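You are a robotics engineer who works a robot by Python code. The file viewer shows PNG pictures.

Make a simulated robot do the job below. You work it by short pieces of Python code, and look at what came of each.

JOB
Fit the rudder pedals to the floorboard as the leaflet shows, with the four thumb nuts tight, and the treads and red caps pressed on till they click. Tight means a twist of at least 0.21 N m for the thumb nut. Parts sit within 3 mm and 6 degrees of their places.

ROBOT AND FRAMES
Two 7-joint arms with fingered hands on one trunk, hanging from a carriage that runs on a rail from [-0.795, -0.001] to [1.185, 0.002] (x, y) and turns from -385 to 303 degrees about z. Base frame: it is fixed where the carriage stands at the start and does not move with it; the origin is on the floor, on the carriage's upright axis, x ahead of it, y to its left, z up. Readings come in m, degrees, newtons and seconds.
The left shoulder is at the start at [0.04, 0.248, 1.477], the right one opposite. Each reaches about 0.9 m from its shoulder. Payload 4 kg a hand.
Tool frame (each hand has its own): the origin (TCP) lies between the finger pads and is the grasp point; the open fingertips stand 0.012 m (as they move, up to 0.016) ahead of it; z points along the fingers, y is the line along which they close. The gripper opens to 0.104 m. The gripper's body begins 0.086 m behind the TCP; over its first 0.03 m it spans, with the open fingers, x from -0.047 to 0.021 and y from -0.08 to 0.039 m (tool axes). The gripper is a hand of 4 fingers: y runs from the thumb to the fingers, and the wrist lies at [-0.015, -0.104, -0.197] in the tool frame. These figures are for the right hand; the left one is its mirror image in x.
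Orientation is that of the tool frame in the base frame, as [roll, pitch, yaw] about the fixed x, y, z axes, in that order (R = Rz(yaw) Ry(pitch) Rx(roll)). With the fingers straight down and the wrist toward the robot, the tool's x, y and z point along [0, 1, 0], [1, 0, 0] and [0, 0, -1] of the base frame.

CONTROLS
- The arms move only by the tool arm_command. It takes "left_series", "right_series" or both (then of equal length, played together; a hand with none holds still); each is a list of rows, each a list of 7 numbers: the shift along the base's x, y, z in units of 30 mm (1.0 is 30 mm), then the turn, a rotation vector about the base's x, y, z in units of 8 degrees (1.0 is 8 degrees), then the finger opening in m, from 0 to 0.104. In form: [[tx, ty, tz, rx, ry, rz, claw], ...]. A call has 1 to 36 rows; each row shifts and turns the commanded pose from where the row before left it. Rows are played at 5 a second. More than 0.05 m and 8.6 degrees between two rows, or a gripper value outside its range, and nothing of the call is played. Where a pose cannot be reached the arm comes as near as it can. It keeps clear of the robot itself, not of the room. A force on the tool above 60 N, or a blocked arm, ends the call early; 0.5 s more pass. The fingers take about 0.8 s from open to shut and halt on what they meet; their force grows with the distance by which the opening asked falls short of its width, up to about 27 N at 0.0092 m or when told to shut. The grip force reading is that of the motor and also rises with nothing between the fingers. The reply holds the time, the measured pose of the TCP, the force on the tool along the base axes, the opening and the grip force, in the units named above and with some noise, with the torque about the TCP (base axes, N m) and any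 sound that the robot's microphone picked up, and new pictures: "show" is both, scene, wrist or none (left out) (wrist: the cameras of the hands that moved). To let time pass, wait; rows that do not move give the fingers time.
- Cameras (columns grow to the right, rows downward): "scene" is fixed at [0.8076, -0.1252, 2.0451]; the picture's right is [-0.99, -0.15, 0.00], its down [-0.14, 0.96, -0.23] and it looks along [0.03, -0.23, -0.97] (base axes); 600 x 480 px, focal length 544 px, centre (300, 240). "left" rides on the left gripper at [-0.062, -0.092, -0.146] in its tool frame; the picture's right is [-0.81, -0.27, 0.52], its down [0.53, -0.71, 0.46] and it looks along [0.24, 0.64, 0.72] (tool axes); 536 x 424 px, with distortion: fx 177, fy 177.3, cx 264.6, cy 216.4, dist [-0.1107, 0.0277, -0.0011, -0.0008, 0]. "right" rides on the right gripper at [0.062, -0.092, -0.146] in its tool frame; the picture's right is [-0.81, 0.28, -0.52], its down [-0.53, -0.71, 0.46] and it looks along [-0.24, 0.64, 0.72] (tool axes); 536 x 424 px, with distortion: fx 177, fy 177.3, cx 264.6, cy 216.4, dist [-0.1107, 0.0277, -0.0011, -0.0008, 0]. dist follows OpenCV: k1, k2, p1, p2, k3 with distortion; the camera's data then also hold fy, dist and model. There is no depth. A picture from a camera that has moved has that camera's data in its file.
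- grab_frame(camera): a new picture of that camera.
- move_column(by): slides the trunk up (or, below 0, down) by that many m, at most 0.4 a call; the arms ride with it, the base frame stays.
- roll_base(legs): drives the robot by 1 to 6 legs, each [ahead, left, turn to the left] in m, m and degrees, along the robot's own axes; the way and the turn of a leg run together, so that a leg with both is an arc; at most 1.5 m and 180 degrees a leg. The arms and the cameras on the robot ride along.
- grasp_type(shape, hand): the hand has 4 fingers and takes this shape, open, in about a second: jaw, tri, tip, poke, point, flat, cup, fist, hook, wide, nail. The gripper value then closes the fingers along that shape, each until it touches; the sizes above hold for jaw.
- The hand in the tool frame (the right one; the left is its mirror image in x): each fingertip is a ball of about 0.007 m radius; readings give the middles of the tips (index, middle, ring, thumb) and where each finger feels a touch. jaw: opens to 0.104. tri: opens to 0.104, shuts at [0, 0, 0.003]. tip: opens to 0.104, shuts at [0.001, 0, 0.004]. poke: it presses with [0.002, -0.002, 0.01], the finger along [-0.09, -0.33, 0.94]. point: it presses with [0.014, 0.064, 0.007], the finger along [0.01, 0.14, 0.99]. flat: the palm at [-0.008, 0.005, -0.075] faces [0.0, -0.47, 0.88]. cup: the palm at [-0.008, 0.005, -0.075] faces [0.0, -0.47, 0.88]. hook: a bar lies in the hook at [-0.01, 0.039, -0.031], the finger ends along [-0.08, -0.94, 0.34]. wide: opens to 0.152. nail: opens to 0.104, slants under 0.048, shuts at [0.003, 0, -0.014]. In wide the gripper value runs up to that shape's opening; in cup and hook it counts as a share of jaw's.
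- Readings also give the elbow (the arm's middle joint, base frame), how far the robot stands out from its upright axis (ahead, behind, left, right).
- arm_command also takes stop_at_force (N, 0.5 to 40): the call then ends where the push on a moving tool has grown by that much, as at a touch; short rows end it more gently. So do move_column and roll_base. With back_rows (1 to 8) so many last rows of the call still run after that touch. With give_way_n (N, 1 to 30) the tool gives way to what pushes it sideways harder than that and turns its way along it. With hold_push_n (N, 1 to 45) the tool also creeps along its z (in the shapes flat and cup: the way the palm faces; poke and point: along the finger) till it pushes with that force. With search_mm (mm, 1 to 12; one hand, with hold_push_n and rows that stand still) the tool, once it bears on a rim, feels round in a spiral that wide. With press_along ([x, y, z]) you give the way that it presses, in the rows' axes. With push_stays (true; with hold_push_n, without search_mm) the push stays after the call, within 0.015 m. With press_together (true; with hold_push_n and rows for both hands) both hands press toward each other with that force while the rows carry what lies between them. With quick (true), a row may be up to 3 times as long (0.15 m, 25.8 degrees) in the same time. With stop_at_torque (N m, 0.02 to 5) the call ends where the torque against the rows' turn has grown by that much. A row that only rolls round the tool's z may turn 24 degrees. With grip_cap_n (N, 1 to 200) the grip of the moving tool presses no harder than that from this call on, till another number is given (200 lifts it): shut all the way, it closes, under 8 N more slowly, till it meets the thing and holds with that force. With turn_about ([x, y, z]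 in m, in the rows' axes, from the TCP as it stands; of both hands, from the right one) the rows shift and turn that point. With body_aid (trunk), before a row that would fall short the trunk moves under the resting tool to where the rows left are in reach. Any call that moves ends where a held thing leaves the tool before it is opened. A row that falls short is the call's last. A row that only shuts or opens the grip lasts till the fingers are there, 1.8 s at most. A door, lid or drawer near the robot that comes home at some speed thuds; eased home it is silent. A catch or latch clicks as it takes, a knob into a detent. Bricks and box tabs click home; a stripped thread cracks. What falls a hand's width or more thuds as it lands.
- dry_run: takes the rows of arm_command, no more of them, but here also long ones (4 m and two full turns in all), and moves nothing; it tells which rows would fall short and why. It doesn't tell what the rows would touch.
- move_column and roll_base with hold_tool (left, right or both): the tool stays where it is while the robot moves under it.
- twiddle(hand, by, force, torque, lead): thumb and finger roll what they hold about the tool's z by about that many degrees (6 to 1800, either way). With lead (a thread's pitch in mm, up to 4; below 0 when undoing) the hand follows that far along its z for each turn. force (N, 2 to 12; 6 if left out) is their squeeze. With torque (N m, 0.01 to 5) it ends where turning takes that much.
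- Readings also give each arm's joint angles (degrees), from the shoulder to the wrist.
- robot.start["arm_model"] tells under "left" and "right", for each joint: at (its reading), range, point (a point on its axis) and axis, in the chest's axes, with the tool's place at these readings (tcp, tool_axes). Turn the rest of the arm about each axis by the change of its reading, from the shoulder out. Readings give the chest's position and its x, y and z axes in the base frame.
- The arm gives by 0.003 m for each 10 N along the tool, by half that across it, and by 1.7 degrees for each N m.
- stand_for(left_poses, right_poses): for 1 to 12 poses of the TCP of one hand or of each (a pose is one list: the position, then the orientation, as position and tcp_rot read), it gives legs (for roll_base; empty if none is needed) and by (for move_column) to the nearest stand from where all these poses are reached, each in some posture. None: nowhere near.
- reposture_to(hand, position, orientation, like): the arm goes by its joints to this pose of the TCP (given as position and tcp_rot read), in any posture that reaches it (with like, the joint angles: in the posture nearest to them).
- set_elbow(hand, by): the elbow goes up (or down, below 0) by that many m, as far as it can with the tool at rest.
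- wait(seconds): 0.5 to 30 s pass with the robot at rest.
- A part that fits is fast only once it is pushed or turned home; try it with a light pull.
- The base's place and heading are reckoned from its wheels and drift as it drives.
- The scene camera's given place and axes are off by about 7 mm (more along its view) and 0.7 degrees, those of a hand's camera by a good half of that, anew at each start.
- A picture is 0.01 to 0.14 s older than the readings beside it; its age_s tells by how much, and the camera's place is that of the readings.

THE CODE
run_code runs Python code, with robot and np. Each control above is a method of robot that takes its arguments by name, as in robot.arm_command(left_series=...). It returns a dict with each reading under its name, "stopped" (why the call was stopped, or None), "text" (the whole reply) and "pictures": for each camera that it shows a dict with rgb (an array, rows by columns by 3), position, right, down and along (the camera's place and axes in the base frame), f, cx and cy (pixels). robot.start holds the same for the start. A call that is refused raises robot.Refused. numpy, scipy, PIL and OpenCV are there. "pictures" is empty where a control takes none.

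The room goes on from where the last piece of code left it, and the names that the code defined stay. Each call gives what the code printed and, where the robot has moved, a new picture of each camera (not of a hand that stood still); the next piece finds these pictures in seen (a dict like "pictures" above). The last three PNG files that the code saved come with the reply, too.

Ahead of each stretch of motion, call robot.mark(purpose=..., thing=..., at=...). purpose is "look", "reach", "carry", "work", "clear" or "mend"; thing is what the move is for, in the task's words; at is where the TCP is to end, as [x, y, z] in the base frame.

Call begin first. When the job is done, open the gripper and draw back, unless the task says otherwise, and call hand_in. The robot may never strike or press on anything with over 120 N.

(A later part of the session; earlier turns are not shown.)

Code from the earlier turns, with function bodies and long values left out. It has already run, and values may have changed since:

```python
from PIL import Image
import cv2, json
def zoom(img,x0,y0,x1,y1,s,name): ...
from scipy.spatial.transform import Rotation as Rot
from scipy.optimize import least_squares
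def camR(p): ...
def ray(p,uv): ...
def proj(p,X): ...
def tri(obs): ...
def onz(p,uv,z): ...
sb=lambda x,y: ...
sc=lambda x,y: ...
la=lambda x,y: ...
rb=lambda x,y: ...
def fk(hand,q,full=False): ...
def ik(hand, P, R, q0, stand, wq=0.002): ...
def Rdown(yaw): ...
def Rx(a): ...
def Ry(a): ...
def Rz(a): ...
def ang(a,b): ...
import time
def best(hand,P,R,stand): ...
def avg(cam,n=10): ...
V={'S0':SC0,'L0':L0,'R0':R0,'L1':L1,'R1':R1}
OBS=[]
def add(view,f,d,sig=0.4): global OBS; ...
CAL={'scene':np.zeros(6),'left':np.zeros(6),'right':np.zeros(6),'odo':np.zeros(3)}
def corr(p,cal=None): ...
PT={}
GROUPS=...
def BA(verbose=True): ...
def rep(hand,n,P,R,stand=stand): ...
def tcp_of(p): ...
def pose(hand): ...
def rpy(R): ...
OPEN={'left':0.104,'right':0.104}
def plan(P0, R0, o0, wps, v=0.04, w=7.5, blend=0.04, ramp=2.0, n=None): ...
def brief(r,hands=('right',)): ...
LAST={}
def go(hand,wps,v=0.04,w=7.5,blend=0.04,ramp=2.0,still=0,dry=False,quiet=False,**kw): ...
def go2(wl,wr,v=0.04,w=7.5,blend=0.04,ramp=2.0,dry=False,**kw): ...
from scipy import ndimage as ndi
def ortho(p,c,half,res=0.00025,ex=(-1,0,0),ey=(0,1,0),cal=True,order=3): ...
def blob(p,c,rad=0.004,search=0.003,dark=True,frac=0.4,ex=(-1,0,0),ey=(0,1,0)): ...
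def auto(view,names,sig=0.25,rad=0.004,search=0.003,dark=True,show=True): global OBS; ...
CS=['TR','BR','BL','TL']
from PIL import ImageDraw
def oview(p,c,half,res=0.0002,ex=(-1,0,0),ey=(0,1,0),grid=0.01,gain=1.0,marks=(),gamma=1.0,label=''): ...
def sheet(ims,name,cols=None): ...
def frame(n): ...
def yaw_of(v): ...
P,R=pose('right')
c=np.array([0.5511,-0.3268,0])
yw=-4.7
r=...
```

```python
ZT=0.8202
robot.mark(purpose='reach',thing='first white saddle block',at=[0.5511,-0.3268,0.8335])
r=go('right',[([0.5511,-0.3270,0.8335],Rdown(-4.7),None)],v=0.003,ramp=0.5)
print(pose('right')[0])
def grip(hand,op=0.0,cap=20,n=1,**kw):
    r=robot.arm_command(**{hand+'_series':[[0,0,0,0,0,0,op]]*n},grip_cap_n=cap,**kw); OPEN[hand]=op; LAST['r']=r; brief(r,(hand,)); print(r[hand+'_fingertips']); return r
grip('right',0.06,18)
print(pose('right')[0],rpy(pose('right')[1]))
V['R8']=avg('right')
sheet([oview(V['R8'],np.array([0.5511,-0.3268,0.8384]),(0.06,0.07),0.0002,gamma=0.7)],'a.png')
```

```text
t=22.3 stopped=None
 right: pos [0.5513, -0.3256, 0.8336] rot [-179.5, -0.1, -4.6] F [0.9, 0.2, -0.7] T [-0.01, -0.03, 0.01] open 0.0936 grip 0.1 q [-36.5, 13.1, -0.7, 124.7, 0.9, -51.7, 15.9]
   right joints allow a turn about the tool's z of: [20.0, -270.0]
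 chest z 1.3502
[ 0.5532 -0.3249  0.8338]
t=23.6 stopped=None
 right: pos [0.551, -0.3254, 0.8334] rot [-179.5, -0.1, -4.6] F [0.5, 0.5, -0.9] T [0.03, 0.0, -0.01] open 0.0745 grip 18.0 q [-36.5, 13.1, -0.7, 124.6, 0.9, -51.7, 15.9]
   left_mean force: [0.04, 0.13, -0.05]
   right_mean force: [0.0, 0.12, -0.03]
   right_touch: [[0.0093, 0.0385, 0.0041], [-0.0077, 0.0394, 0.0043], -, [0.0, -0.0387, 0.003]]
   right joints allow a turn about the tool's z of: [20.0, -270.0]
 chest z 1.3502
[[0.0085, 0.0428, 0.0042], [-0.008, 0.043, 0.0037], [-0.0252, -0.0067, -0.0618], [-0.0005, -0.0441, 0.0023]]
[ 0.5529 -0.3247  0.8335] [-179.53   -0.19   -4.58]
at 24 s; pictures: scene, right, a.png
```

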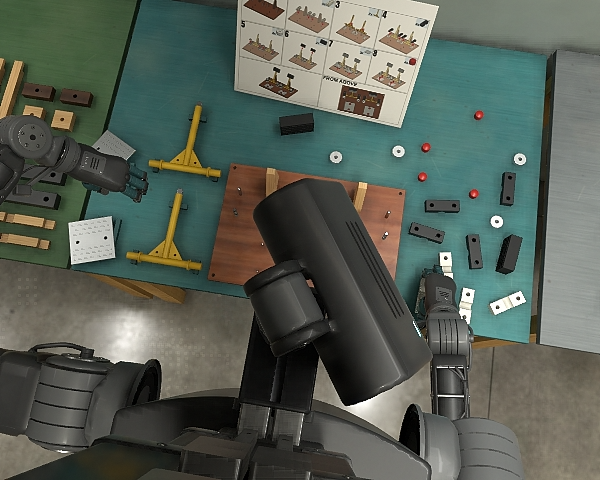

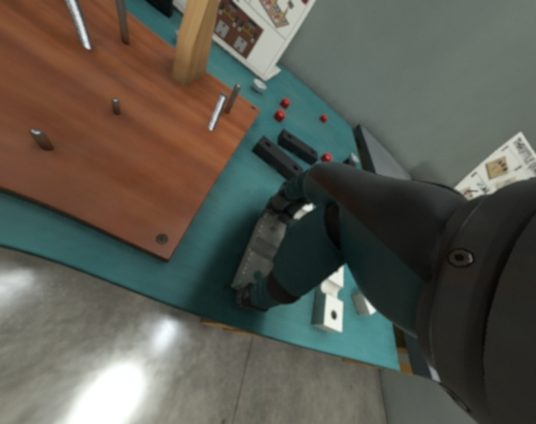

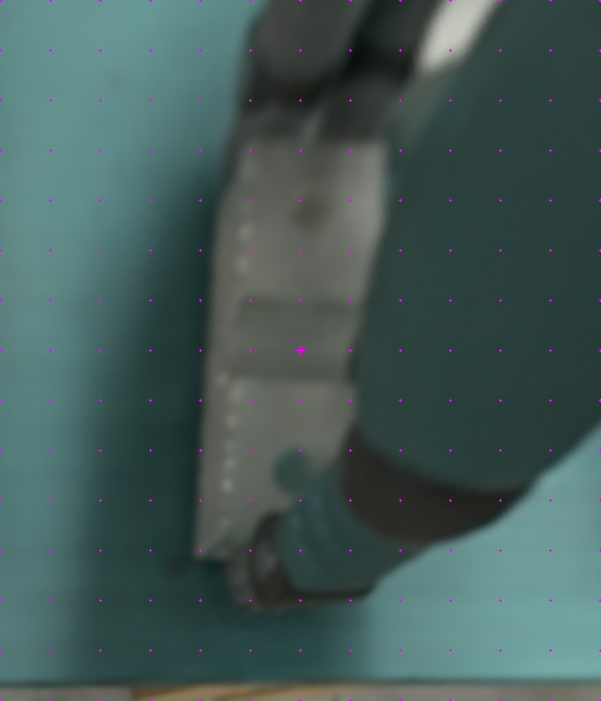

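```python
def overlay(p,box,s,polys=(),name=None,gamma=0.8,cal=True):
    x0,y0,x1,y1=box
    im=np.clip(255*(np.clip(p['rgb'],0,255)/255)**gamma,0,255).astype(np.uint8)
    I=Image.fromarray(im).crop(box).resize((int((x1-x0)*s),int((y1-y0)*s)),Image.BICUBIC); d=ImageDraw.Draw(I); q=corr(p) if cal else p
    for m in polys:
        uv=np.atleast_2d(proj(q,m)); pts=[((u-x0)*s,(v-y0)*s) for u,v in uv]
        if len(pts)==1: x,y=pts[0]; d.line([x-4,y,x+4,y],fill=(0,255,0)); d.line([x,y-4,x,y+4],fill=(0,255,0))
        else: d.line(pts,fill=(0,255,0))
    if name: I.save(name)
    return I
def circ(c,r,n=24): a=np.linspace(0,2*np.pi,n+1); return np.array(c)+r*np.stack([np.cos(a),np.sin(a),0*a],1)
def board_polys():
    out=[]; zb=PT['BR'][2]-0.0005
    for n in ['s%d%s'%(i,s) for i in (1,2,3,4) for s in 'fb']+['pinR1','pinR2','pinL1','pinL2']:
        out+=[circ(PT[n],0.003),circ([PT[n][0],PT[n][1],zb],0.003)]
    for n in CS: out.append(circ(PT[n],0.004))
    return out
sheet([overlay(V[v],(20,0,300,280),3,board_polys()) for v in ('R5','R6','R7','R8')],'a.png',2)
for v in ('R3','R4','R5','R6','R7','R8'):
    P,R=tcp_of(V[v]); print(v,P,rpy(R)); auto(v,['BR','TR','b1a','w3b'],0.25,search=0.004)
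```

```text
R3 [ 0.5645 -0.3738  0.8989] [179.68   0.01  -2.64]
R3 BR:[-0.1 -0. ] d8.4 q0.05; TR:[-0.   0.3] d8.5 q0.05; b1a:[0.3 0.4] d8.5 q0.04; w3b:[ 0.1 -0. ] d8.7 q0.03
R4 [ 0.5603 -0.3772  0.8466] [-179.77    0.11   -2.58]
R4 BR:[ 0. -0.] d8.5 q0.03; TR:[ 0.2 -1.5] d8.6 q0.05; b1a:[-0.1 -0.9] d8.7 q0.04; w3b:[-1.1 -0.1] d8.8 q0.02
R5 [ 0.5596 -0.3765  0.8456] [-179.49    0.02   -2.45]
R5 BR:[-0.4  0.9] d8.6 q0.03; TR:[-0.8 -0.2] d8.8 q0.05; b1a:[-0.7  0.3] d8.8 q0.04; w3b:[-1.6  1.2] d8.8 q0.02
R6 [ 0.5539 -0.3276  0.8636] [179.71  -0.01  -1.93]
R6 BR:[ 1.  -0.4] d8.4 q0.01; TR:[ 0.6 -1.1] d8.9 q0.06; b1a:[ 0.7 -0.9] d9.0 q0.06; w3b:[ 0.2 -0.4] d8.6 q0.02
R7 [ 0.5489 -0.3278  0.8314] [179.54   0.    -4.57]
R7 BR:[-0.6 -0.8] d8.4 q0.02; TR:[-0.7 -2.6] d8.9 q0.08; b1a:[-0.8 -2.1] d9.0 q0.06; w3b:[-1.9 -0.9] d8.7 q0.03
R8 [ 0.5529 -0.3247  0.8335] [-179.53   -0.19   -4.58]
R8 BR:[1. 1.] d8.5 q0.01; TR:[ 1.1 -1.2] d8.7 q0.08; b1a:[ 0.4 -0.6] d8.5 q0.05; w3b:[-1.   0.7] d8.7 q0.03
at 24 s; pictures: a.png
```

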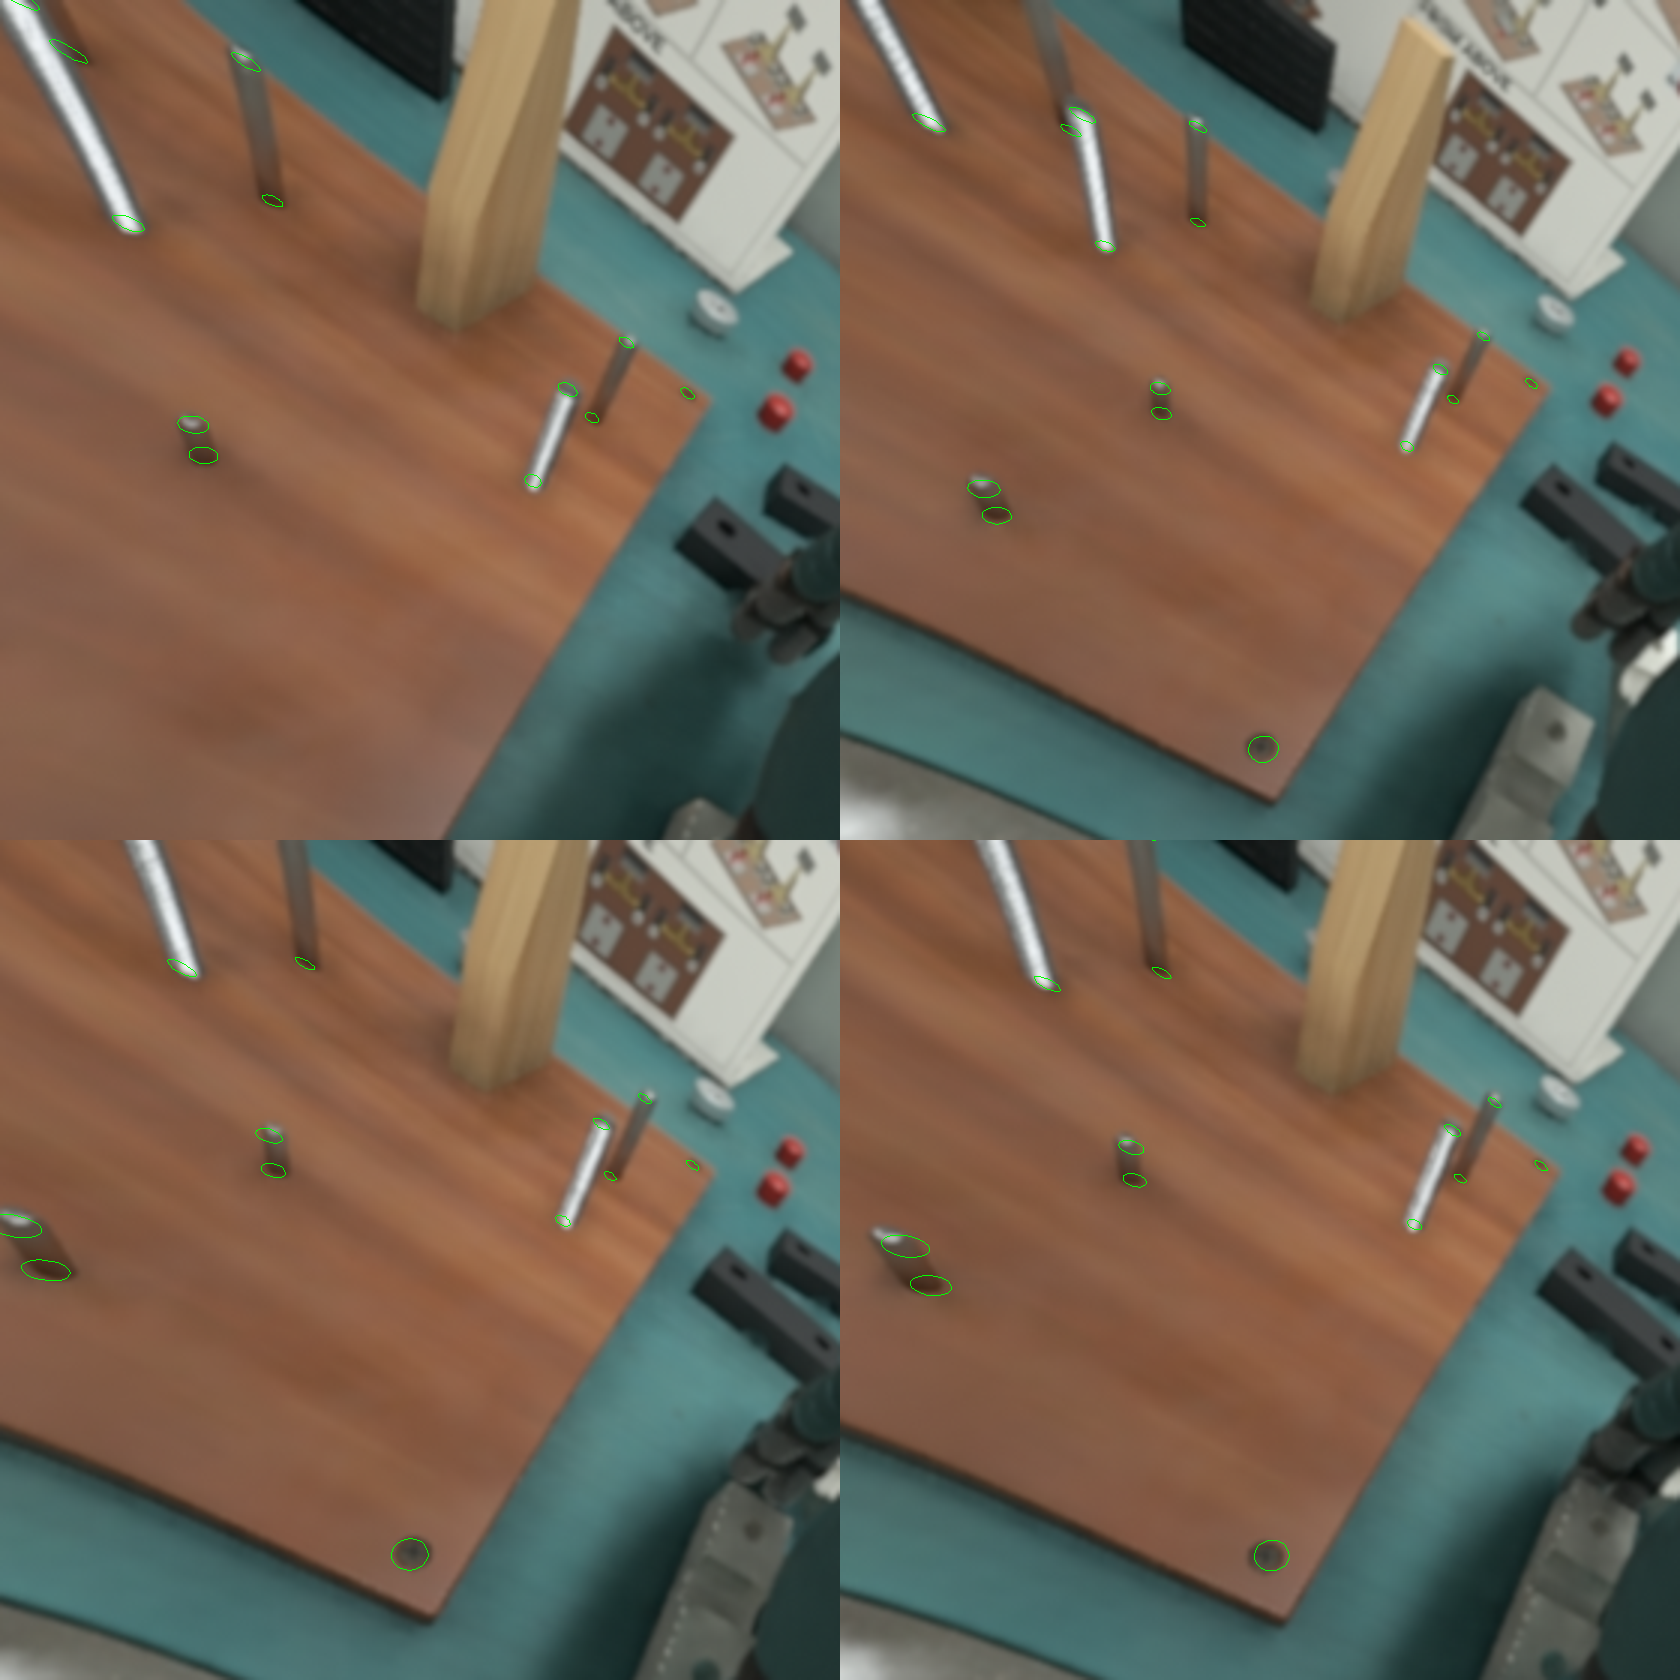

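```python
cc=np.mean([PT[n] for n in CS],0); a=np.radians(0.52); Rb=Rot.from_rotvec([0,0,a]).as_matrix()
for n in CS+['pinR1','pinR2','pinL1','pinL2']+['s%d%s'%(i,s) for i in (1,2,3,4) for s in 'fb']+['stopL','stopR']: print(n,np.round(Rb.T@(PT[n]-cc)*1000,1))
def studprof(p,X,z0,z1,half=0.009,res=0.0002):
    q=corr(p); d=np.array(X)-q['position']; d[2]=0; d/=np.linalg.norm(d); n=np.array([-d[1],d[0],0])
    c=np.array([X[0],X[1],(z0+z1)/2])
    im,G=ortho(p,c,(half,(z1-z0)/2),res,n,(0,0,-1))
    return im,n,c
ims=[]
for v in ('R3','R6','R8','L2','L0'):
    for n in ('s4f','s4b','s3f','s3b','pinR1','pinR2'):
        im,_,_=studprof(V[v],PT[n],0.825,0.885,0.011,0.0002)
        ch=np.clip((im[...,0]-im[...,2])*2.5,0,255)
        ims.append(Image.fromarray(np.clip(np.concatenate([im,np.repeat(ch[...,None],3,2)],1),0,255).astype(np.uint8)))
sheet(ims,'a.png',6)
```

```text
TR [-198.  -130.7   -0. ]
BR [-198.   130.7    0. ]
BL [197.9 130.7   0. ]
TL [ 198.1 -130.7   -0. ]
pinR1 [-99.5  43.5  10.7]
pinR2 [-99.7 107.9  10.7]
pinL1 [100.2  43.8  10.7]
pinL2 [100.2 107.8  10.7]
s1f [172.  -15.9  42.2]
s1b [172.3 -67.9  38.3]
s2f [ 28.5 -16.1  42.3]
s2b [ 28.2 -68.2  38.3]
s3f [-27.8 -16.2  42.2]
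s3b [-27.9 -68.6  38.3]
s4f [-171.3  -16.9   42.3]
s4b [-171.6  -68.3   38.3]
stopL [ 99.1 -94.4 113.1]
stopR [-99.6 -95.4 113.1]
at 24 s; pictures: a.png
```

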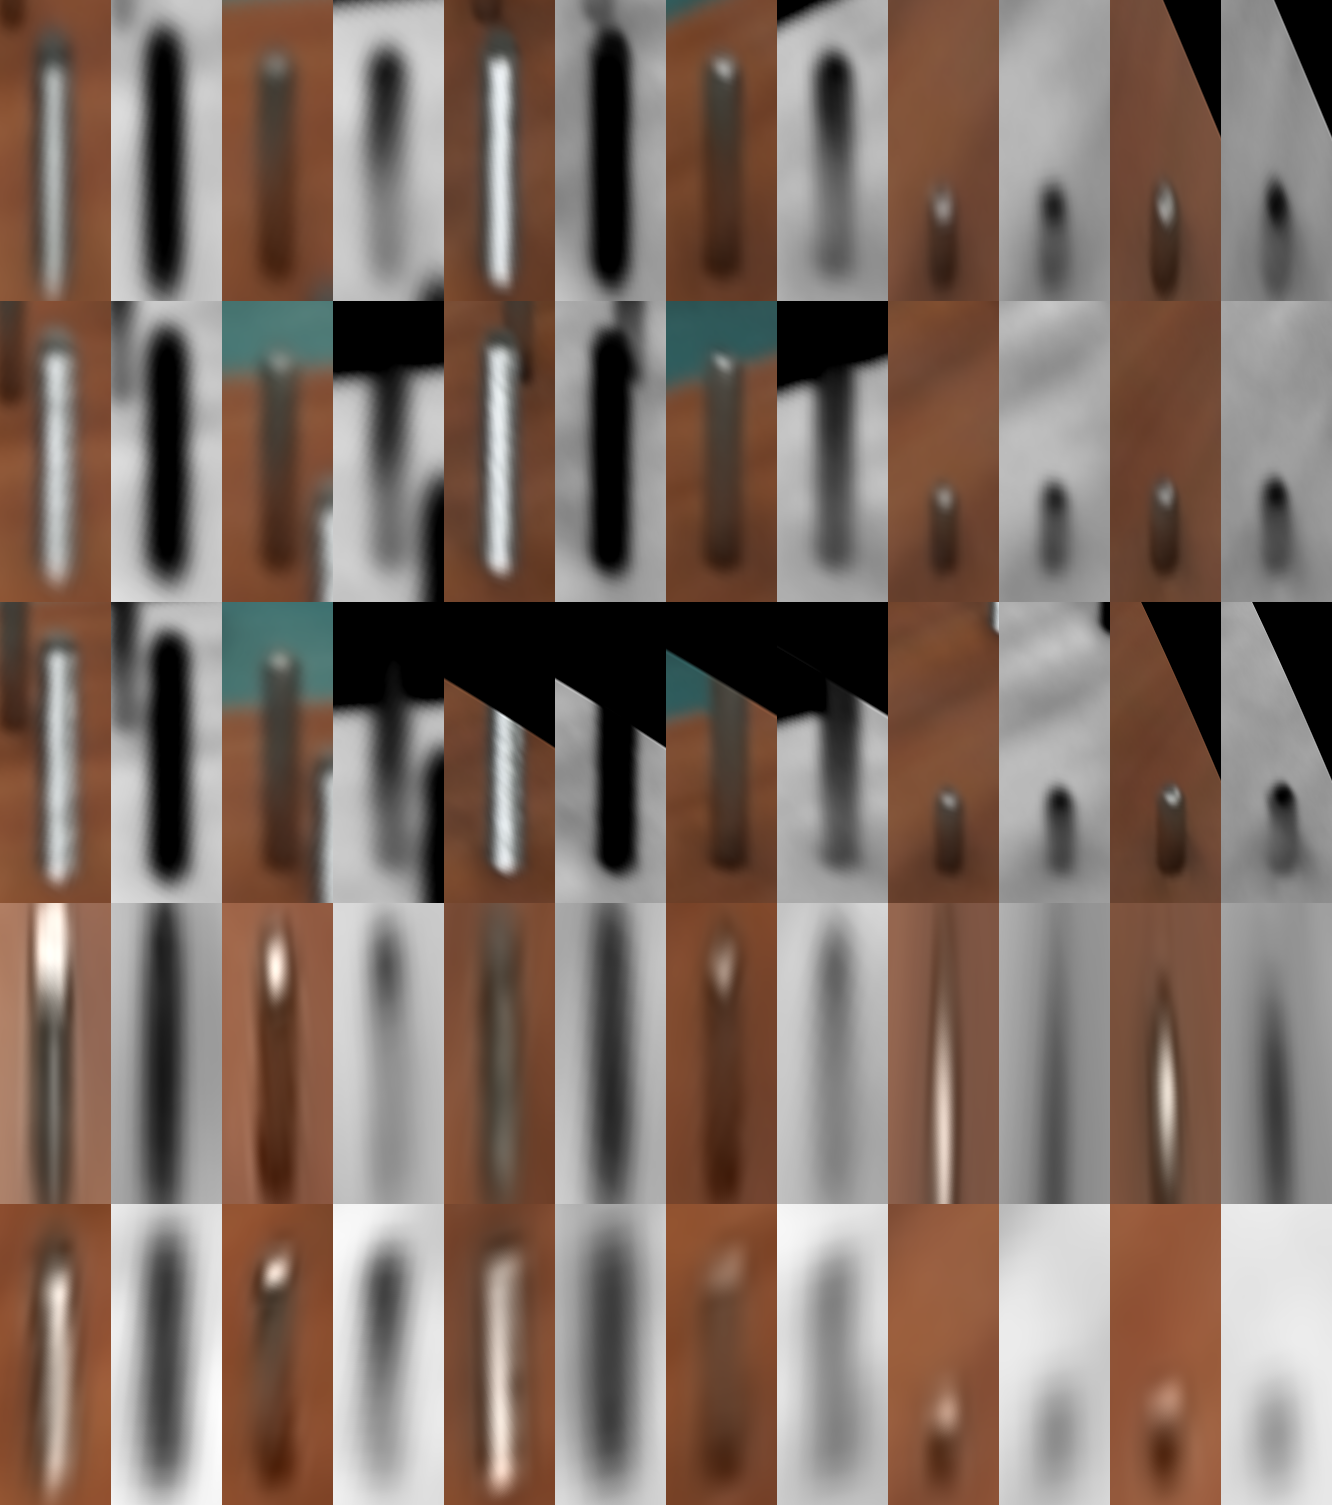

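```python
BM={'TR':(-198,-130.7,0.3),'BR':(-198,130.7,0.3),'BL':(198,130.7,0.3),'TL':(198,-130.7,0.3),'pinR1':(-100,43.8,11),'pinR2':(-100,107.8,11),'pinL1':(100,43.8,11),'pinL2':(100,107.8,11)}
for i,x in ((1,172),(2,28),(3,-28),(4,-172)): BM['s%df'%i]=(x,-16.2,42.5); BM['s%db'%i]=(x,-68.2,38.5)
BP=np.array([cc[0],cc[1],0.8305,np.radians(0.52)])
def bw(b,bp=None):
    bp=BP if bp is None else bp
    return bp[:3]+np.array(b,float)/1000@Rot.from_rotvec([0,0,bp[3]]).as_matrix().T
def wb(X): return (np.array(X)-BP[:3])@Rot.from_rotvec([0,0,BP[3]]).as_matrix()*1000
def corr(p,cal=None,dv=None):
    cal=cal or CAL
    c=cal[p['cam']]; R=camR(p); pos=np.array(p['position'])+R@c[:3]; R=R@Rot.from_rotvec(c[3:]).as_matrix()
    if p.get('epoch',1)==0 and p['cam']!='scene':
        o=cal['odo']; Ro=Rot.from_rotvec([0,0,o[2]]).as_matrix(); pos=Ro@pos+np.array([o[0],o[1],0]); R=Ro@R
    dv=p.get('dv') if dv is None else dv
    if dv is not None: pos=pos+dv[:3]; R=Rot.from_rotvec(dv[3:]).as_matrix()@R
    q={k:p[k] for k in p if k not in('position','right','down','along')}
    q['position']=pos; q['right'],q['down'],q['along']=R.T
    return q
BEAR=[]
def bearing(p,n,h0=None,h1=None):
    X=bw(BM[n]); zb=BP[2]; pin=n.startswith('pin'); r=0.003 if pin else 0.004
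    h0=(0.002 if pin else 0.008) if h0 is None else h0; h1=(0.009 if pin else 0.032) if h1 is None else h1
    q=corr(p); 
    for z in (h0,h1):
        Y=np.array([X[0],X[1],zb+z]); uv=proj(q,Y)
        if (Y-q['position'])@q['along']<0.05 or not(10<uv[0]<p['rgb'].shape[1]-10 and 10<uv[1]<p['rgb'].shape[0]-10): return None
    im,nn,c=studprof(p,X,zb+h0,zb+h1,r+0.007)
    ch=im[...,0]-im[...,2]; xs=(np.arange(ch.shape[1])-(ch.shape[1]-1)/2)*0.0002
    m=0.0
    for it in range(3):
        L=(xs<m-r-0.002)&(xs>m-r-0.0045); Rr=(xs>m+r+0.002)&(xs<m+r+0.0045)
        if L.sum()<3 or Rr.sum()<3: return None
        a=ch[:,L].mean(1); b=ch[:,Rr].mean(1)
        ok=(np.minimum(a,b)>14)&(np.abs(a-b)<0.3*(a+b)/2)
        if ok.sum()<max(12,0.3*len(ok)): return None
        bg=a[ok,None]+(b-a)[ok,None]*(xs-xs[L].mean())/(xs[Rr].mean()-xs[L].mean())
        d=(1-ch[ok]/bg).mean(0); ins=np.abs(xs-m)<r+0.002; dm=d[ins].max()
        if dm<0.15: return None
        wgt=np.clip((d/dm-0.2)/0.5,0,1)*ins; m=(xs*wgt).sum()/wgt.sum()
    wd=wgt.sum()*0.0002
    if abs(wd-2*r)>0.0025: return None
    zz=(zb+h1-np.arange(ch.shape[0])*0.0002)[ok].mean()
    Y=c+nn*m; Y[2]=zz
    return proj(q,Y),m,wd,zz-zb
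STUDS=[n for n in BM if n[0] in 'sp']
def autob(view,names=STUDS,show=True,sig=0.2,**kw):
    global BEAR
    out=[]
    for n in names:
        BEAR=[o for o in BEAR if not(o[0]==view and o[1]==n)]
        b=bearing(V[view],n,**kw)
        if b is not None: BEAR.append((view,n,b[0],sig,b[3])); out.append(f"{n}:{b[1]*1000:.1f}(w{b[2]*1000:.1f})")
    if show: print(view,' '.join(out))
def bres(q,l,bp):
    X=bw([[BM[o[1]][0],BM[o[1]][1],o[4]*1000] for o in l],bp)
    u0=np.atleast_2d(proj(q,X)); t=np.atleast_2d(proj(q,X+[0,0,0.002]))-u0; t/=np.linalg.norm(t,axis=1)[:,None]
    e=u0-np.array([o[2] for o in l]); return e[:,0]*t[:,1]-e[:,1]*t[:,0]
ZOBS=[('w2a',0.8362,0.0004)]
def BA2(verbose=True,views=None):
    global BP
    views=views or sorted({o[0] for o in OBS}|{o[0] for o in BEAR})
    obs=[o for o in OBS if o[0] in views and not(o[1] in STUDS)]
    names=sorted({o[1] for o in obs if o[1] not in BM and sum(1 for q in obs if q[1]==o[1])>=2})
    for n in names:
        if n not in PT: PT[n]=tri([(corr(V[o[0]]),o[2]) for o in obs if o[1]==n])[0]
    alln=names+CS; idx={n:i for i,n in enumerate(alln)}
    hv=[v for v in views if V[v]['cam']!='scene']; vi={v:i for i,v in enumerate(hv)}
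    byv={v:[o for o in obs if o[0]==v and o[1] in idx] for v in views}; bb={v:[o for o in BEAR if o[0]==v] for v in views}
    pre={v:(np.array([idx[o[1]] for o in l],int),np.array([o[2] for o in l]),np.array([o[3] for o in l])[:,None]) for v,l in byv.items() if l}
    n0=25; n1=n0+6*len(hv)
    def unpack(x): return {'scene':x[:6],'left':x[6:12],'right':x[12:18],'odo':x[18:21]},x[21:25],x[n0:n1].reshape(-1,6),x[n1:].reshape(-1,3)
    def res(x,rep=False):
        cal,bp,dv,X=unpack(x); X=np.r_[X,bw([BM[n] for n in CS],bp)]; out=[]
        for v in views:
            q=corr(V[v],cal,dv[vi[v]] if v in vi else np.zeros(6)); e=np.zeros((1,2)); eb=np.zeros(1)
            if v in pre:
                ii,uv,sg=pre[v]; e=np.atleast_2d(proj(q,X[ii]))-uv; out.append((e/sg).ravel())
            if bb[v]:
                eb=bres(q,bb[v],bp); out.append(eb/np.array([o[3] for o in bb[v]]))
            if rep: print(v,'pt rms %.2f bear rms %.2f'%(np.sqrt((e**2).mean()),np.sqrt((eb**2).mean())),'dv',np.round(dv[vi[v]][:3]*1000,1) if v in vi else '',np.round(np.degrees(dv[vi[v]][3:]),2) if v in vi else '',[(o[1],e[j].round(1).tolist()) for j,o in enumerate(byv[v]) if np.abs(e[j]).max()>2.5*o[3]],[(o[1],round(eb[j],1)) for j,o in enumerate(bb[v]) if abs(eb[j])>2.5*o[3]])
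        pr=np.array([.004,.004,.01]+[.01]*3)
        out+= [cal['scene']/np.array([.007,.007,.015,.015,.015,.015]),cal['left']/pr,cal['right']/pr,cal['odo']/np.array([.008,.004,.005]),(dv/np.array([.0008]*3+[.0012]*3)).ravel()]
        for g in GROUPS:
            z=np.array([X[idx[n],2] for n in g if n in names])
            if len(z)>1: out.append((z-z.mean())/0.0002)
        out.append(np.array([(X[idx[n],2]-z)/s for n,z,s in ZOBS if n in idx]))
        return np.concatenate(out)
    x0=np.r_[CAL['scene'],CAL['left'],CAL['right'],CAL['odo'],BP,np.concatenate([V[v].get('dv',np.zeros(6)) for v in hv]),np.array([PT[n] for n in names]).ravel()]
    s=least_squares(res,x0,loss='soft_l1',f_scale=2,x_scale=0.001,max_nfev=12)
    cal,bp,dv,X=unpack(s.x); CAL.update(cal); BP=bp.copy()
    for v in hv: V[v]['dv']=dv[vi[v]]
    for n in names: PT[n]=X[idx[n]]
    for n in BM: PT[n]=bw(BM[n])
    sd=np.sqrt(np.diag(np.linalg.pinv(s.jac.T@s.jac)))
    if verbose:
        res(s.x,True)
        for i,k in enumerate(['scene','left','right']): print(k,np.round(CAL[k][:3]*1000,1),np.round(np.degrees(CAL[k][3:]),2),'sd',np.round(sd[6*i:6*i+3]*1000,1),np.round(np.degrees(sd[6*i+3:6*i+6]),2))
        print('odo',CAL['odo'],'board',BP[:3],np.degrees(BP[3]).round(2),'sd',sd[21:25]*1000)
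del V['L5'],V['S5']
for v in ('R4','R5','R6','R7','R8'): auto(v,['w3a','w3b'] if v in('R4','R5') else [],0.25,show=False)
BP[2]=0.8325
for v in ('R0','R1','R2','R3','R4','R5','R6','R7','R8','L0','L3'): autob(v)
t=time.time(); BA2(); print(time.time()-t)
for n in sorted(PT): print(n,PT[n],end='; ')
```

```text
R0 s1f:-0.1(w10.1) s2f:-0.3(w10.0) s3f:0.1(w9.9) s4f:0.1(w9.8) s4b:-0.0(w9.6)
R1 pinR1:0.5(w7.3) pinR2:0.8(w6.8) s2f:0.4(w8.7) s2b:0.6(w8.4) s3f:0.4(w8.9) s3b:0.7(w8.6) s4f:0.1(w8.9) s4b:-0.1(w9.0)
R2 pinR1:-0.4(w6.4) pinR2:-0.1(w6.6) s2b:-0.7(w8.2) s3f:-0.9(w8.4) s3b:-1.0(w8.2) s4f:-0.6(w8.6) s4b:-1.2(w8.5)
R3 pinR1:0.1(w6.4) pinR2:0.7(w6.4) s2b:0.1(w8.0) s3f:0.1(w7.9) s3b:0.3(w7.8) s4f:0.1(w8.0) s4b:-0.3(w8.0)
R4 pinR1:0.3(w6.3) s3f:0.1(w7.8) s3b:0.1(w8.0) s4f:0.2(w8.1) s4b:-0.3(w7.5)
R5 pinR1:0.5(w6.2) s3f:0.2(w7.8) s3b:-0.0(w8.1) s4f:-0.3(w8.1) s4b:-0.9(w7.6)
R6 pinR1:0.3(w6.3) pinR2:0.5(w6.7) s3f:0.1(w8.0) s3b:0.3(w7.8) s4f:0.9(w8.3) s4b:0.3(w7.6)
R7 pinR1:-0.9(w6.0) pinR2:-0.4(w6.3) s4f:-0.9(w8.2)
R8 pinR1:1.5(w6.0) pinR2:2.1(w6.4) s4f:1.2(w8.2) s4b:0.7(w7.6)
L0 pinR1:0.4(w7.7) pinR2:0.1(w7.9) pinL1:0.7(w8.3) pinL2:-0.2(w8.3) s1f:0.3(w9.5) s1b:0.9(w9.3) s2f:0.2(w9.2) s2b:-0.2(w9.1) s3f:-0.0(w9.1) s3b:-0.2(w9.0) s4f:-0.3(w8.7) s4b:-0.9(w8.3)
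L3 pinR1:-0.3(w8.3) pinL1:-0.8(w8.1) pinL2:0.3(w7.7) s2f:-0.6(w9.1) s3f:-0.3(w9.0) s4f:-0.6(w9.6)
L0 pt rms 0.27 bear rms 0.13 dv [-0.   0.2 -0. ] [ 0.    0.   -0.02] [] []
L1 pt rms 0.11 bear rms 0.00 dv [0.1 0.1 0.3] [-0.01  0.01 -0.02] [] []
L2 pt rms 0.07 bear rms 0.00 dv [-0.3 -0.1 -0.6] [ 0.02 -0.01  0.02] [] []
L3 pt rms 0.08 bear rms 0.12 dv [-0.  -0.   0.2] [0.   0.01 0.02] [] []
R0 pt rms 0.12 bear rms 0.04 dv [ 0.  -0.3 -0.4] [-0.02  0.04  0.02] [] []
R1 pt rms 0.09 bear rms 0.10 dv [ 0.3 -0.1 -0.2] [ 0.02 -0.02 -0.04] [] []
R2 pt rms 0.12 bear rms 0.16 dv [0.3 0.4 0. ] [ 0.04 -0.02  0.08] [] []
R3 pt rms 0.13 bear rms 0.32 dv [-0.1  0.1  1. ] [-0.01  0.01 -0.04] [] [('pinR2', np.float64(-0.8))]
R4 pt rms 0.11 bear rms 0.21 dv [-0.1  0.2  0. ] [ 0.   -0.   -0.05] [] []
R5 pt rms 0.09 bear rms 0.18 dv [ 0.3 -0.7  0. ] [-0.03 -0.01  0.05] [] []
R6 pt rms 0.08 bear rms 0.21 dv [-0.7  0.4  0.2] [-0.02  0.02  0.04] [] []
R7 pt rms 0.11 bear rms 0.23 dv [ 0.8  0.7 -0.1] [-0.    0.   -0.01] [] []
R8 pt rms 0.13 bear rms 0.28 dv [-0.6 -1.2 -0.6] [-0.03  0.02 -0.04] [] []
S0 pt rms 0.06 bear rms 0.00 dv   [] []
scene [-2.5  3.9 -2.5] [ 0.12  0.16 -0.92] sd [2.8 2.8 0.8] [0.13 0.11 0.17]
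left [-0.4  1.5  1.1] [-0.14  0.23  0.01] sd [1.  1.3 0.9] [0.11 0.11 0.14]
right [-0.6  0.6 15.8] [-0.12  0.11 -0.62] sd [1.4 0.9 1.3] [0.11 0.09 0.14]
odo [-0.0011 -0.0014  0.0001] board [ 0.8321 -0.4271  0.8304] 0.21 sd [0.9829 0.9564 0.5247 2.9372]
11.054994583129883
BL [ 1.0296 -0.2957  0.8307]; BR [ 0.6336 -0.2971  0.8307]; TL [ 1.0306 -0.5571  0.8307]; TR [ 0.6346 -0.5585  0.8307]; b1a [ 0.5886 -0.4777  0.8367]; b1b [ 0.5373 -0.47    0.8367]; b2a [ 0.5599 -0.5401  0.8368]; b2b [ 0.5087 -0.5478  0.8368]; b3a [ 0.4555 -0.4727  0.8367]; b3b [ 0.4443 -0.4222  0.8368]; b4a [ 0.385  -0.6383  0.8368]; b4b [ 0.3853 -0.5863  0.8368]; h2a [ 1.3501 -0.3186  0.8331]; h2b [ 1.2894 -0.3392  0.8338]; n1 [ 0.7978 -0.6223  0.834 ]; n2 [ 0.6525 -0.6621  0.834 ]; n3 [ 0.4064 -0.5264  0.834 ]; n4 [ 0.3641 -0.6902  0.834 ]; pAg1 [ 1.1663 -0.5512  0.8379]; pAg2 [ 1.1245 -0.5518  0.836 ]; pBg1 [ 1.1646 -0.3251  0.8395]; pBg2 [ 1.1225 -0.3251  0.8395]; pinL1 [ 0.9319 -0.3829  0.8414]; pinL2 [ 0.9317 -0.3189  0.8414]; pinR1 [ 0.7319 -0.3837  0.8414]; pinR2 [ 0.7317 -0.3197  0.8414]; r1 [ 0.5876 -0.6099  0.8278]; r2 [ 0.5876 -0.6854  0.8278]; r3 [ 0.463  -0.5877  0.8278]; r4 [ 0.4694 -0.7914  0.8278]; s1b [ 1.0043 -0.4947  0.8689]; s1f [ 1.0041 -0.4427  0.8729]; s2b [ 0.8603 -0.4952  0.8689]; s2f [ 0.8601 -0.4432  0.8729]; s3b [ 0.8043 -0.4954  0.8689]; s3f [ 0.8041 -0.4434  0.8729]; s4b [ 0.6603 -0.4959  0.8689]; s4f [ 0.6601 -0.4439  0.8729]; stopL [ 0.9313 -0.5213  0.9435]; stopR [ 0.7326 -0.523   0.9435]; w1a [ 0.5612 -0.401   0.8363]; w1b [ 0.5634 -0.3491  0.8362]; w2a [ 0.515  -0.4202  0.8362]; w2b [ 0.5059 -0.369   0.8363]; w3a [ 0.4572 -0.3457  0.8362]; w3b [ 0.4606 -0.2939  0.8362]; w4a [ 0.3455 -0.3552  0.8362]; w4b [ 0.3896 -0.3277  0.8362];
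at 24 s; pictures: none, as the robot has not moved
```

```python
SX={1:172,2:28,3:-28,4:-172}
def seat(i,z=0): return bw([SX[i],-42.2,z])
YB=np.degrees(BP[3])
P,R=pose('right'); s=seat(4)
robot.mark(purpose='carry',thing='first white saddle block',at=[s[0],s[1],0.844])
r=go('right',[(P+[0,0,0.05],None,None),([0.61,-0.41,0.903],Rdown(YB),None),([s[0],s[1],0.901],None,None),([s[0],s[1],0.891],None,None)],v=0.03,blend=0.025)
V['R9']=avg('right',16); autob('R9')
def block_polys(c,R):
    T=lambda a:np.array(c)+np.array(a,float)/1000@R.T
    out=[T([[13,-39,0],[13,39,0],[-13,39,0],[-13,-39,0],[13,-39,0]]),T([[13,-39,0],[13,-39,16],[13,39,16],[13,39,0]]),T([[13,-39,16],[-13,-39,16],[-13,-39,0]])]
    for y in (-26,26): out.append(T(circ([0,y,0],4.6)))
    for y in (-8.5,8.5): out.append(T([[13,y,0],[-13,y,0]]))
    return out
P,R=tcp_of(V['R9']); print(P,rpy(R))
sheet([overlay(V['R9'],(190,170,330,330),6,[]),overlay(V['R9'],(190,170,330,330),6,block_polys(P+R@np.array([0,0,-0.0027]),R)+board_polys())],'a.png')
```

```text
t=26.3 stopped=None
 right: pos [0.6598, -0.4707, 0.8908] rot [-179.9, 0.0, 0.0] F [-0.3, -0.4, -0.6] T [-0.02, -0.04, -0.01] open 0.0744 grip 18.1 q [-4.4, 11.4, -18.4, 112.7, -4.0, -70.2, 22.4]
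   right_touch: [[0.0085, 0.0387, 0.0043], [-0.008, 0.0396, 0.0035], -, [0.0002, -0.039, 0.003]]
   right joints allow a turn about the tool's z of: [50.0, -220.0]
 chest z 1.3499
R9 pinR1:0.1(w4.4) s2f:-0.2(w7.9) s2b:-0.2(w8.0) s3f:-0.1(w7.9) s3b:-0.2(w8.0)
[ 0.6599 -0.4709  0.8904] [-179.91   -0.01    0.06]
at 26 s; pictures: scene, right, a.png
```

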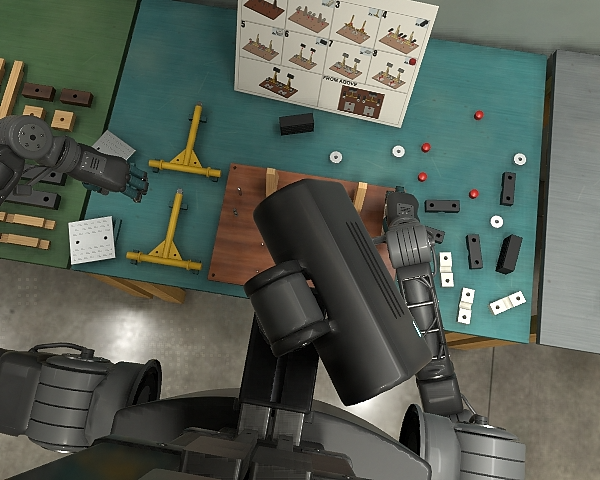

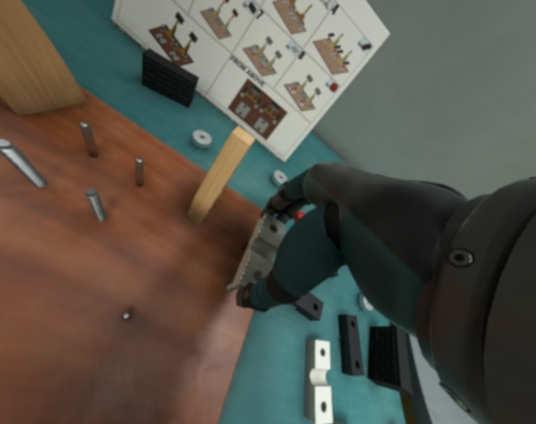

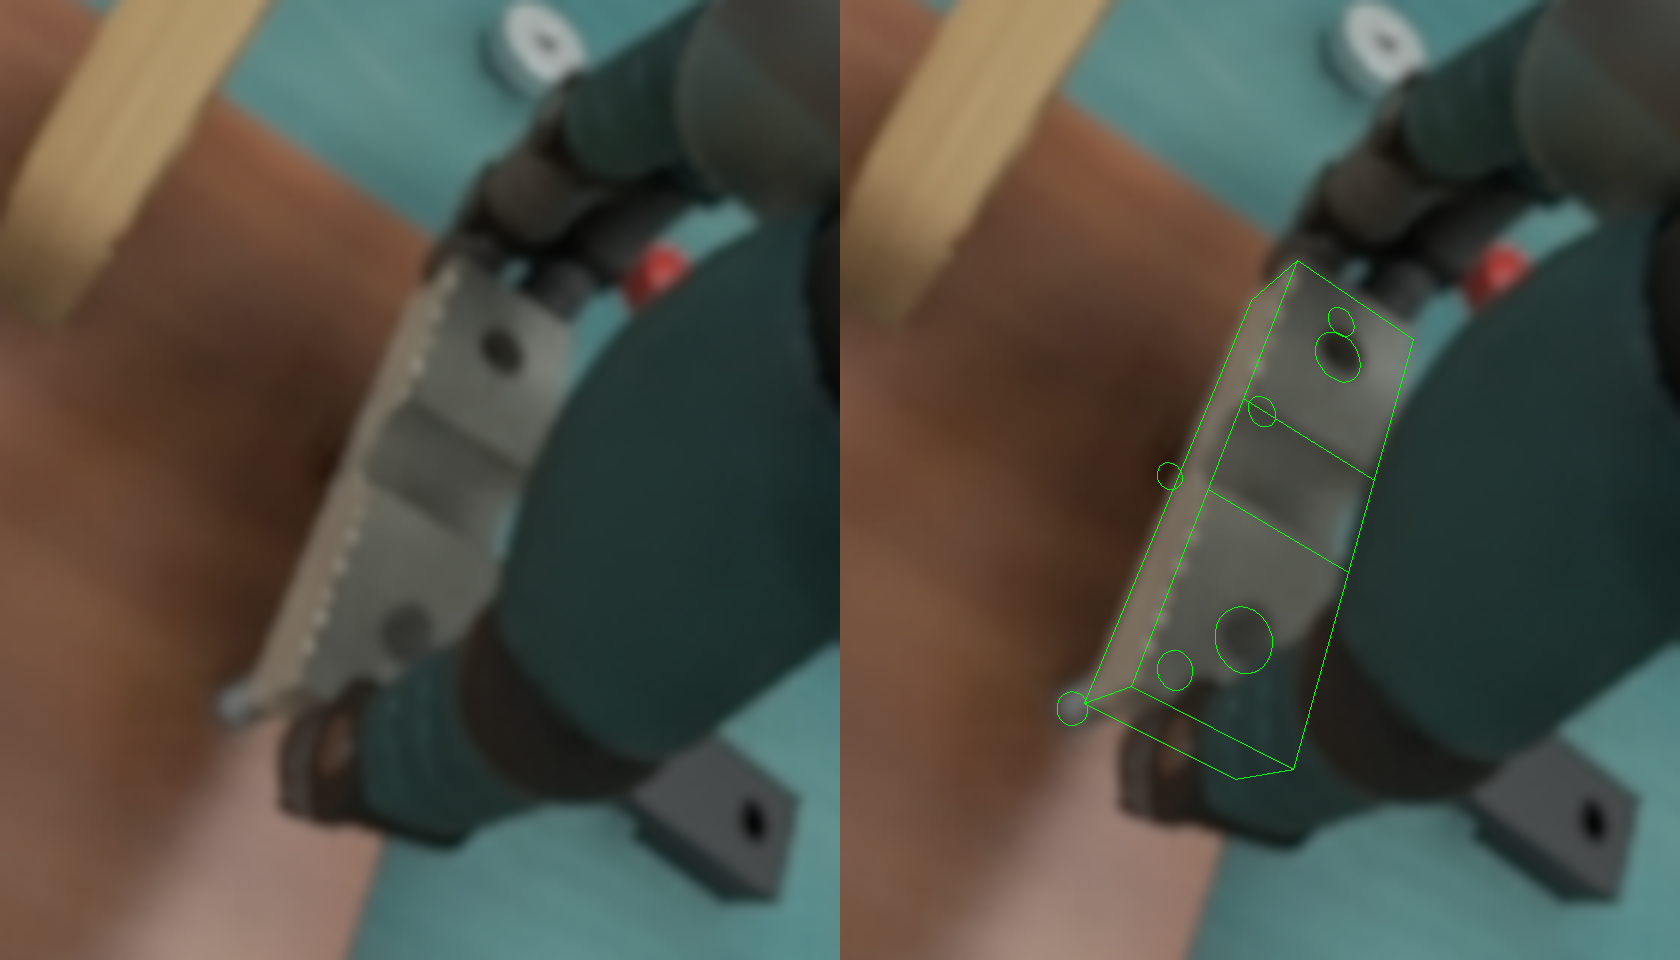

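```python
from matplotlib.path import Path as MPath
```

```text
Traceback (most recent call last):
  File "code25", line 2, in <module>
    from matplotlib.path import Path as MPath
ModuleNotFoundError: No module named 'matplotlib'
at 26 s; pictures: none, as the robot has not moved
```

```python
from scipy.special import erf
def polymask(poly,grow=0):
    m=np.zeros((424*4,536*4),np.uint8); cv2.fillPoly(m,[np.round(np.array(poly)*4).astype(np.int32)],1)
    if grow: m=cv2.dilate(m,cv2.getStructuringElement(cv2.MORPH_ELLIPSE,(int(grow*8)+1,)*2))
    return cv2.resize(m.astype(np.float32),(536,424),interpolation=cv2.INTER_AREA)>0.3
THUMB78=polymask([(190+x/6,170+y/6) for x,y in [(280,800),(280,740),(330,695),(370,680),(410,668),(450,640),(490,590),(510,520),(540,430),(590,350),(700,250),(900,250),(900,850),(400,850)]],1.6)
BLUR={'right':1.1,'left':0.6,'scene':0.5}
def diskfit(p,c,rad=0.0046,R=np.eye(3),mask=None,outer=1.9,fixr=False):
    q=corr(p); c=np.array(c,float); ex,ey,n=R[:,0],R[:,1],R[:,2]
    cir=lambda cc,r:proj(q,cc+r*(np.cos(np.linspace(0,2*np.pi,48,endpoint=False))[:,None]*ex+np.sin(np.linspace(0,2*np.pi,48,endpoint=False))[:,None]*ey))
    g=p['rgb'].mean(2); par=np.array([0,0,rad*1000])
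    for it in range(2):
        c0=c+(par[0]*ex+par[1]*ey)/1000
        o=cir(c0,rad*outer); x0,y0=np.floor(o.min(0)).astype(int)-4; x1,y1=np.ceil(o.max(0)).astype(int)+4
        if x0<0 or y0<0 or x1>g.shape[1] or y1>g.shape[0]: return None
        ss=4; u,v=np.meshgrid(x0+(np.arange((x1-x0)*ss)+.5)/ss,y0+(np.arange((y1-y0)*ss)+.5)/ss)
        uv=np.stack([u,v],-1).reshape(-1,1,2)
        if 'dist' in q: xy=cv2.undistortPointsIter(uv,np.array([[q['f'],0,q['cx']],[0,q['fy'],q['cy']],[0,0,1]]),np.array(q['dist'],float),None,None,(3,30,1e-9))[:,0]
        else: xy=(uv[:,0]-[q['cx'],q['cy']])/q['f']
        d=np.c_[xy,np.ones(len(xy))]@camR(q).T; X=q['position']+d*(((c-q['position'])@n)/(d@n))[:,None]-c
        A=(X@ex*1000).reshape(u.shape); Bq=(X@ey*1000).reshape(u.shape)
        dn=lambda a:a.reshape(y1-y0,ss,x1-x0,ss).mean((1,3))
        a1,b1=dn(A),dn(Bq); use=np.hypot(a1-par[0],b1-par[1])<rad*outer*1000
        if mask is not None: use&=~mask[y0:y1,x0:x1]
        y=g[y0:y1,x0:x1][use]
        if len(y)<15: return None
        def f(pp,full=False):
            m=dn(ndi.gaussian_filter(0.5-0.5*erf((np.hypot(A-pp[0],Bq-pp[1])-pp[2])/0.25),BLUR[p['cam']]*ss))[use]
            M=np.stack([np.ones(len(y)),a1[use],b1[use],m],1); co=np.linalg.lstsq(M,y,rcond=None)[0]
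            e=M@co-y
            return (co,e) if full else np.r_[e,(pp[2]-rad*1000)*(200 if fixr else 3)]
        par=least_squares(f,par,diff_step=None,x_scale=0.3,max_nfev=25).x
    co,e=f(par,True)
    return c+(par[0]*ex+par[1]*ey)/1000,par[2]*2,co[3],np.sqrt((e**2).mean())/abs(co[3])
def locate(view,read=None,show=True):
    p=V[view]; pts=[o for o in OBS if o[0]==view and o[1] in PT]; bb=[o for o in BEAR if o[0]==view]
    P0=tcp_of(p)[0]
    def f(dv,full=False):
        q=corr(p,None,dv); out=[dv/np.array([.0008]*3+[.0008]*3)]; e=np.zeros((0,2)); eb=np.zeros(0)
        if read is not None: out.append((P0+dv[:3]-np.array(read))/0.0006)
        if pts: e=np.atleast_2d(proj(q,[PT[o[1]] for o in pts]))-np.array([o[2] for o in pts]); out.append((e/np.array([[o[3]] for o in pts])).ravel())
        if bb: eb=bres(q,bb,BP); out.append(eb/np.array([o[3] for o in bb]))
        return (e,eb) if full else np.concatenate(out)
    s=least_squares(f,np.zeros(6),loss='soft_l1',f_scale=1.5,x_scale=0.001); p['dv']=s.x
    sd=np.sqrt(np.diag(np.linalg.inv(s.jac.T@s.jac)))
    e,eb=f(s.x,True)
    if show: print(view,'dv',np.round(s.x[:3]*1000,2),np.round(np.degrees(s.x[3:]),2),'sd',np.round(sd[:3]*1000,2),'res',{o[1]:e[j].round(1).tolist() for j,o in enumerate(pts)},{o[1]:float(eb[j].round(1)) for j,o in enumerate(bb)})
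def tcp(view):
    p=V[view]; P,R=tcp_of(p); dv=p.get('dv',np.zeros(6)); return P+dv[:3],Rot.from_rotvec(dv[3:]).as_matrix()@R
auto('R9',['w3a','w3b','b3a','b3b','w2b'][:4],0.25)
locate('R9',LAST['r']['right_position'])
locate('R8',[0.5512,-0.3255,0.8335]); locate('R7',[0.5486,-0.327,0.8319])
for v in ('R7','R8'):
    P,R=tcp(v); H=[diskfit(V[v],np.r_[(P+R@[0,y,0])[:2],0.8362],mask=THUMB78 if v=='R8' else None) for y in (0.026,-0.026)]
    print(v,[(np.round(R.T@(h[0]-P)*1000,2),np.round(h[1:],2)) for h in H])
P,R=tcp('R9')
for z in (-0.002,-0.003,-0.004):
    H=[diskfit(V['R9'],P+R@[0,y,z],R=R,mask=THUMB78) for y in (0.026,-0.026)]
    print(z,[(np.round(R.T@(h[0]-P)*1000,2),np.round(h[1:],2)) for h in H],np.linalg.norm(H[0][0]-H[1][0]),[wb(h[0]).round(2) for h in H])
```

```text
R9 b3a:[-0.2 -0. ] d8.6 q0.06; b3b:[0.7 0.4] d8.6 q0.05
R9 dv [ 0.22 -0.    0.33] [-0.   -0.    0.02] sd [0.22 0.16 0.32] res {'b3a': [-0.2, 0.1], 'b3b': [0.2, -0.1]} {'pinR1': -0.1, 's2f': 0.1, 's2b': -0.0, 's3f': -0.0, 's3b': 0.0}
R8 dv [-0.79 -1.17 -0.48] [-0.02 -0.01 -0.02] sd [0.19 0.17 0.24] res {'BR': [-0.2, 0.2], 'TR': [0.1, -0.0], 'b1a': [-0.1, -0.1], 'w3b': [-0.1, 0.1]} {'pinR1': 0.2, 'pinR2': -0.6, 's4f': -0.1, 's4b': 0.2}
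R7 dv [ 0.7   0.69 -0.03] [ 0.   -0.01 -0.  ] sd [0.19 0.15 0.22] res {'BR': [-0.2, 0.2], 'TR': [0.0, -0.0], 'b1a': [-0.0, 0.0], 'w3b': [0.0, 0.1]} {'pinR1': 0.3, 'pinR2': -0.3, 's4f': 0.1}
R7 [(array([ 2.72, 21.95, -4.6 ]), array([  7.05, -25.71,   0.08])), (array([ -3.15, -23.35,  -4.96]), array([ 8.46, 23.26,  0.4 ]))]
R8 [(array([ 0.01, 26.06, -3.34]), array([  7.44, -21.89,   0.23])), (array([ -0.37, -25.23,  -2.93]), array([  8.93, -27.5 ,   0.05]))]
-0.002 [(array([-0.72, 27.96, -2.  ]), array([  8.81, -52.61,   0.1 ])), (array([ -0.49, -24.61,  -2.  ]), array([  8.71, -26.9 ,   0.07]))] 0.052571878459153745 [array([-172.89,  -71.17,   62.36]), array([-172.54,  -18.6 ,   62.45])]
-0.003 [(array([-0.29, 27.16, -3.  ]), array([  8.78, -52.74,   0.1 ])), (array([ -0.04, -25.05,  -3.  ]), array([  8.63, -26.88,   0.07]))] 0.05221268452167392 [array([-172.45,  -70.37,   63.36]), array([-172.09,  -18.16,   63.45])]
-0.004 [(array([ 0.16, 26.39, -4.  ]), array([  8.68, -52.59,   0.11])), (array([  0.41, -25.48,  -4.  ]), array([  8.55, -26.8 ,   0.07]))] 0.05187074704707255 [array([-172.  ,  -69.61,   64.36]), array([-171.63,  -17.74,   64.45])]
at 26 s; pictures: none, as the robot has not moved
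```

```python
def rows_of(hand,steps,op=None):
    op=OPEN[hand] if op is None else op
    out=[]
    for s in steps:
        s=list(s)+[0]*(6-len(s)); out.append([float(s[0]/30),float(s[1]/30),float(s[2]/30),float(s[3]/8),float(s[4]/8),float(s[5]/8),op])
    return out
def act(hand,steps,op=None,quiet=False,**kw):
    rows=rows_of(hand,steps,op); r=robot.arm_command(**{hand+'_series':rows},**kw); OPEN[hand]=rows[-1][6]; LAST['r']=r
    if not quiet: brief(r,(hand,))
    return r
s=seat(4)
robot.mark(purpose='carry',thing='first white saddle block',at=[s[0],s[1],0.843])
steps=[(0.1,1.85,-0.5,0,0,0.44),(0,0,-1)]+[(0,0,-1.5)]*7+[(0,0,-3)]+[(0,0,-5)]*5+[(0,0,-3),(0,0,-2),(0,0,-2),(0,0,-1.5),(0,0,-1.5)]
print(sum(s_[2] for s_ in steps))
r=act('right',steps,stop_at_force=5)
V['R10']=avg('right'); print(pose('right')[0])
overlay(V['R10'],(190,170,330,330),6,board_polys(),'a.png')
```

```text
-50.0
t=31.0 stopped=stopped in row 20 (right hand): the force on the tool changed by as much as was asked; the commanded pose now lies on the row's line, as far along as the tool got
 right: pos [0.6599, -0.47, 0.8442] rot [-179.8, 0.0, 0.5] F [0.2, 1.7, 1.9] T [0.03, 0.0, 0.0] open 0.0736 grip 17.9 q [-5.7, 11.3, -18.9, 106.4, -4.9, -62.7, 23.1]
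   right_touch: [[0.0074, 0.0381, 0.0036], [-0.0097, 0.0374, 0.0041], -, [0.0007, -0.0397, 0.0029]]
   right joints allow a turn about the tool's z of: [40.0, -220.0]
   stopped in row 20 (right hand): the force on the tool changed by as much as was asked; the commanded pose now lies on the row's line, as far along as the tool got
 chest z 1.3499
[ 0.6602 -0.47    0.8448]
at 31 s; pictures: scene, right, a.png
```

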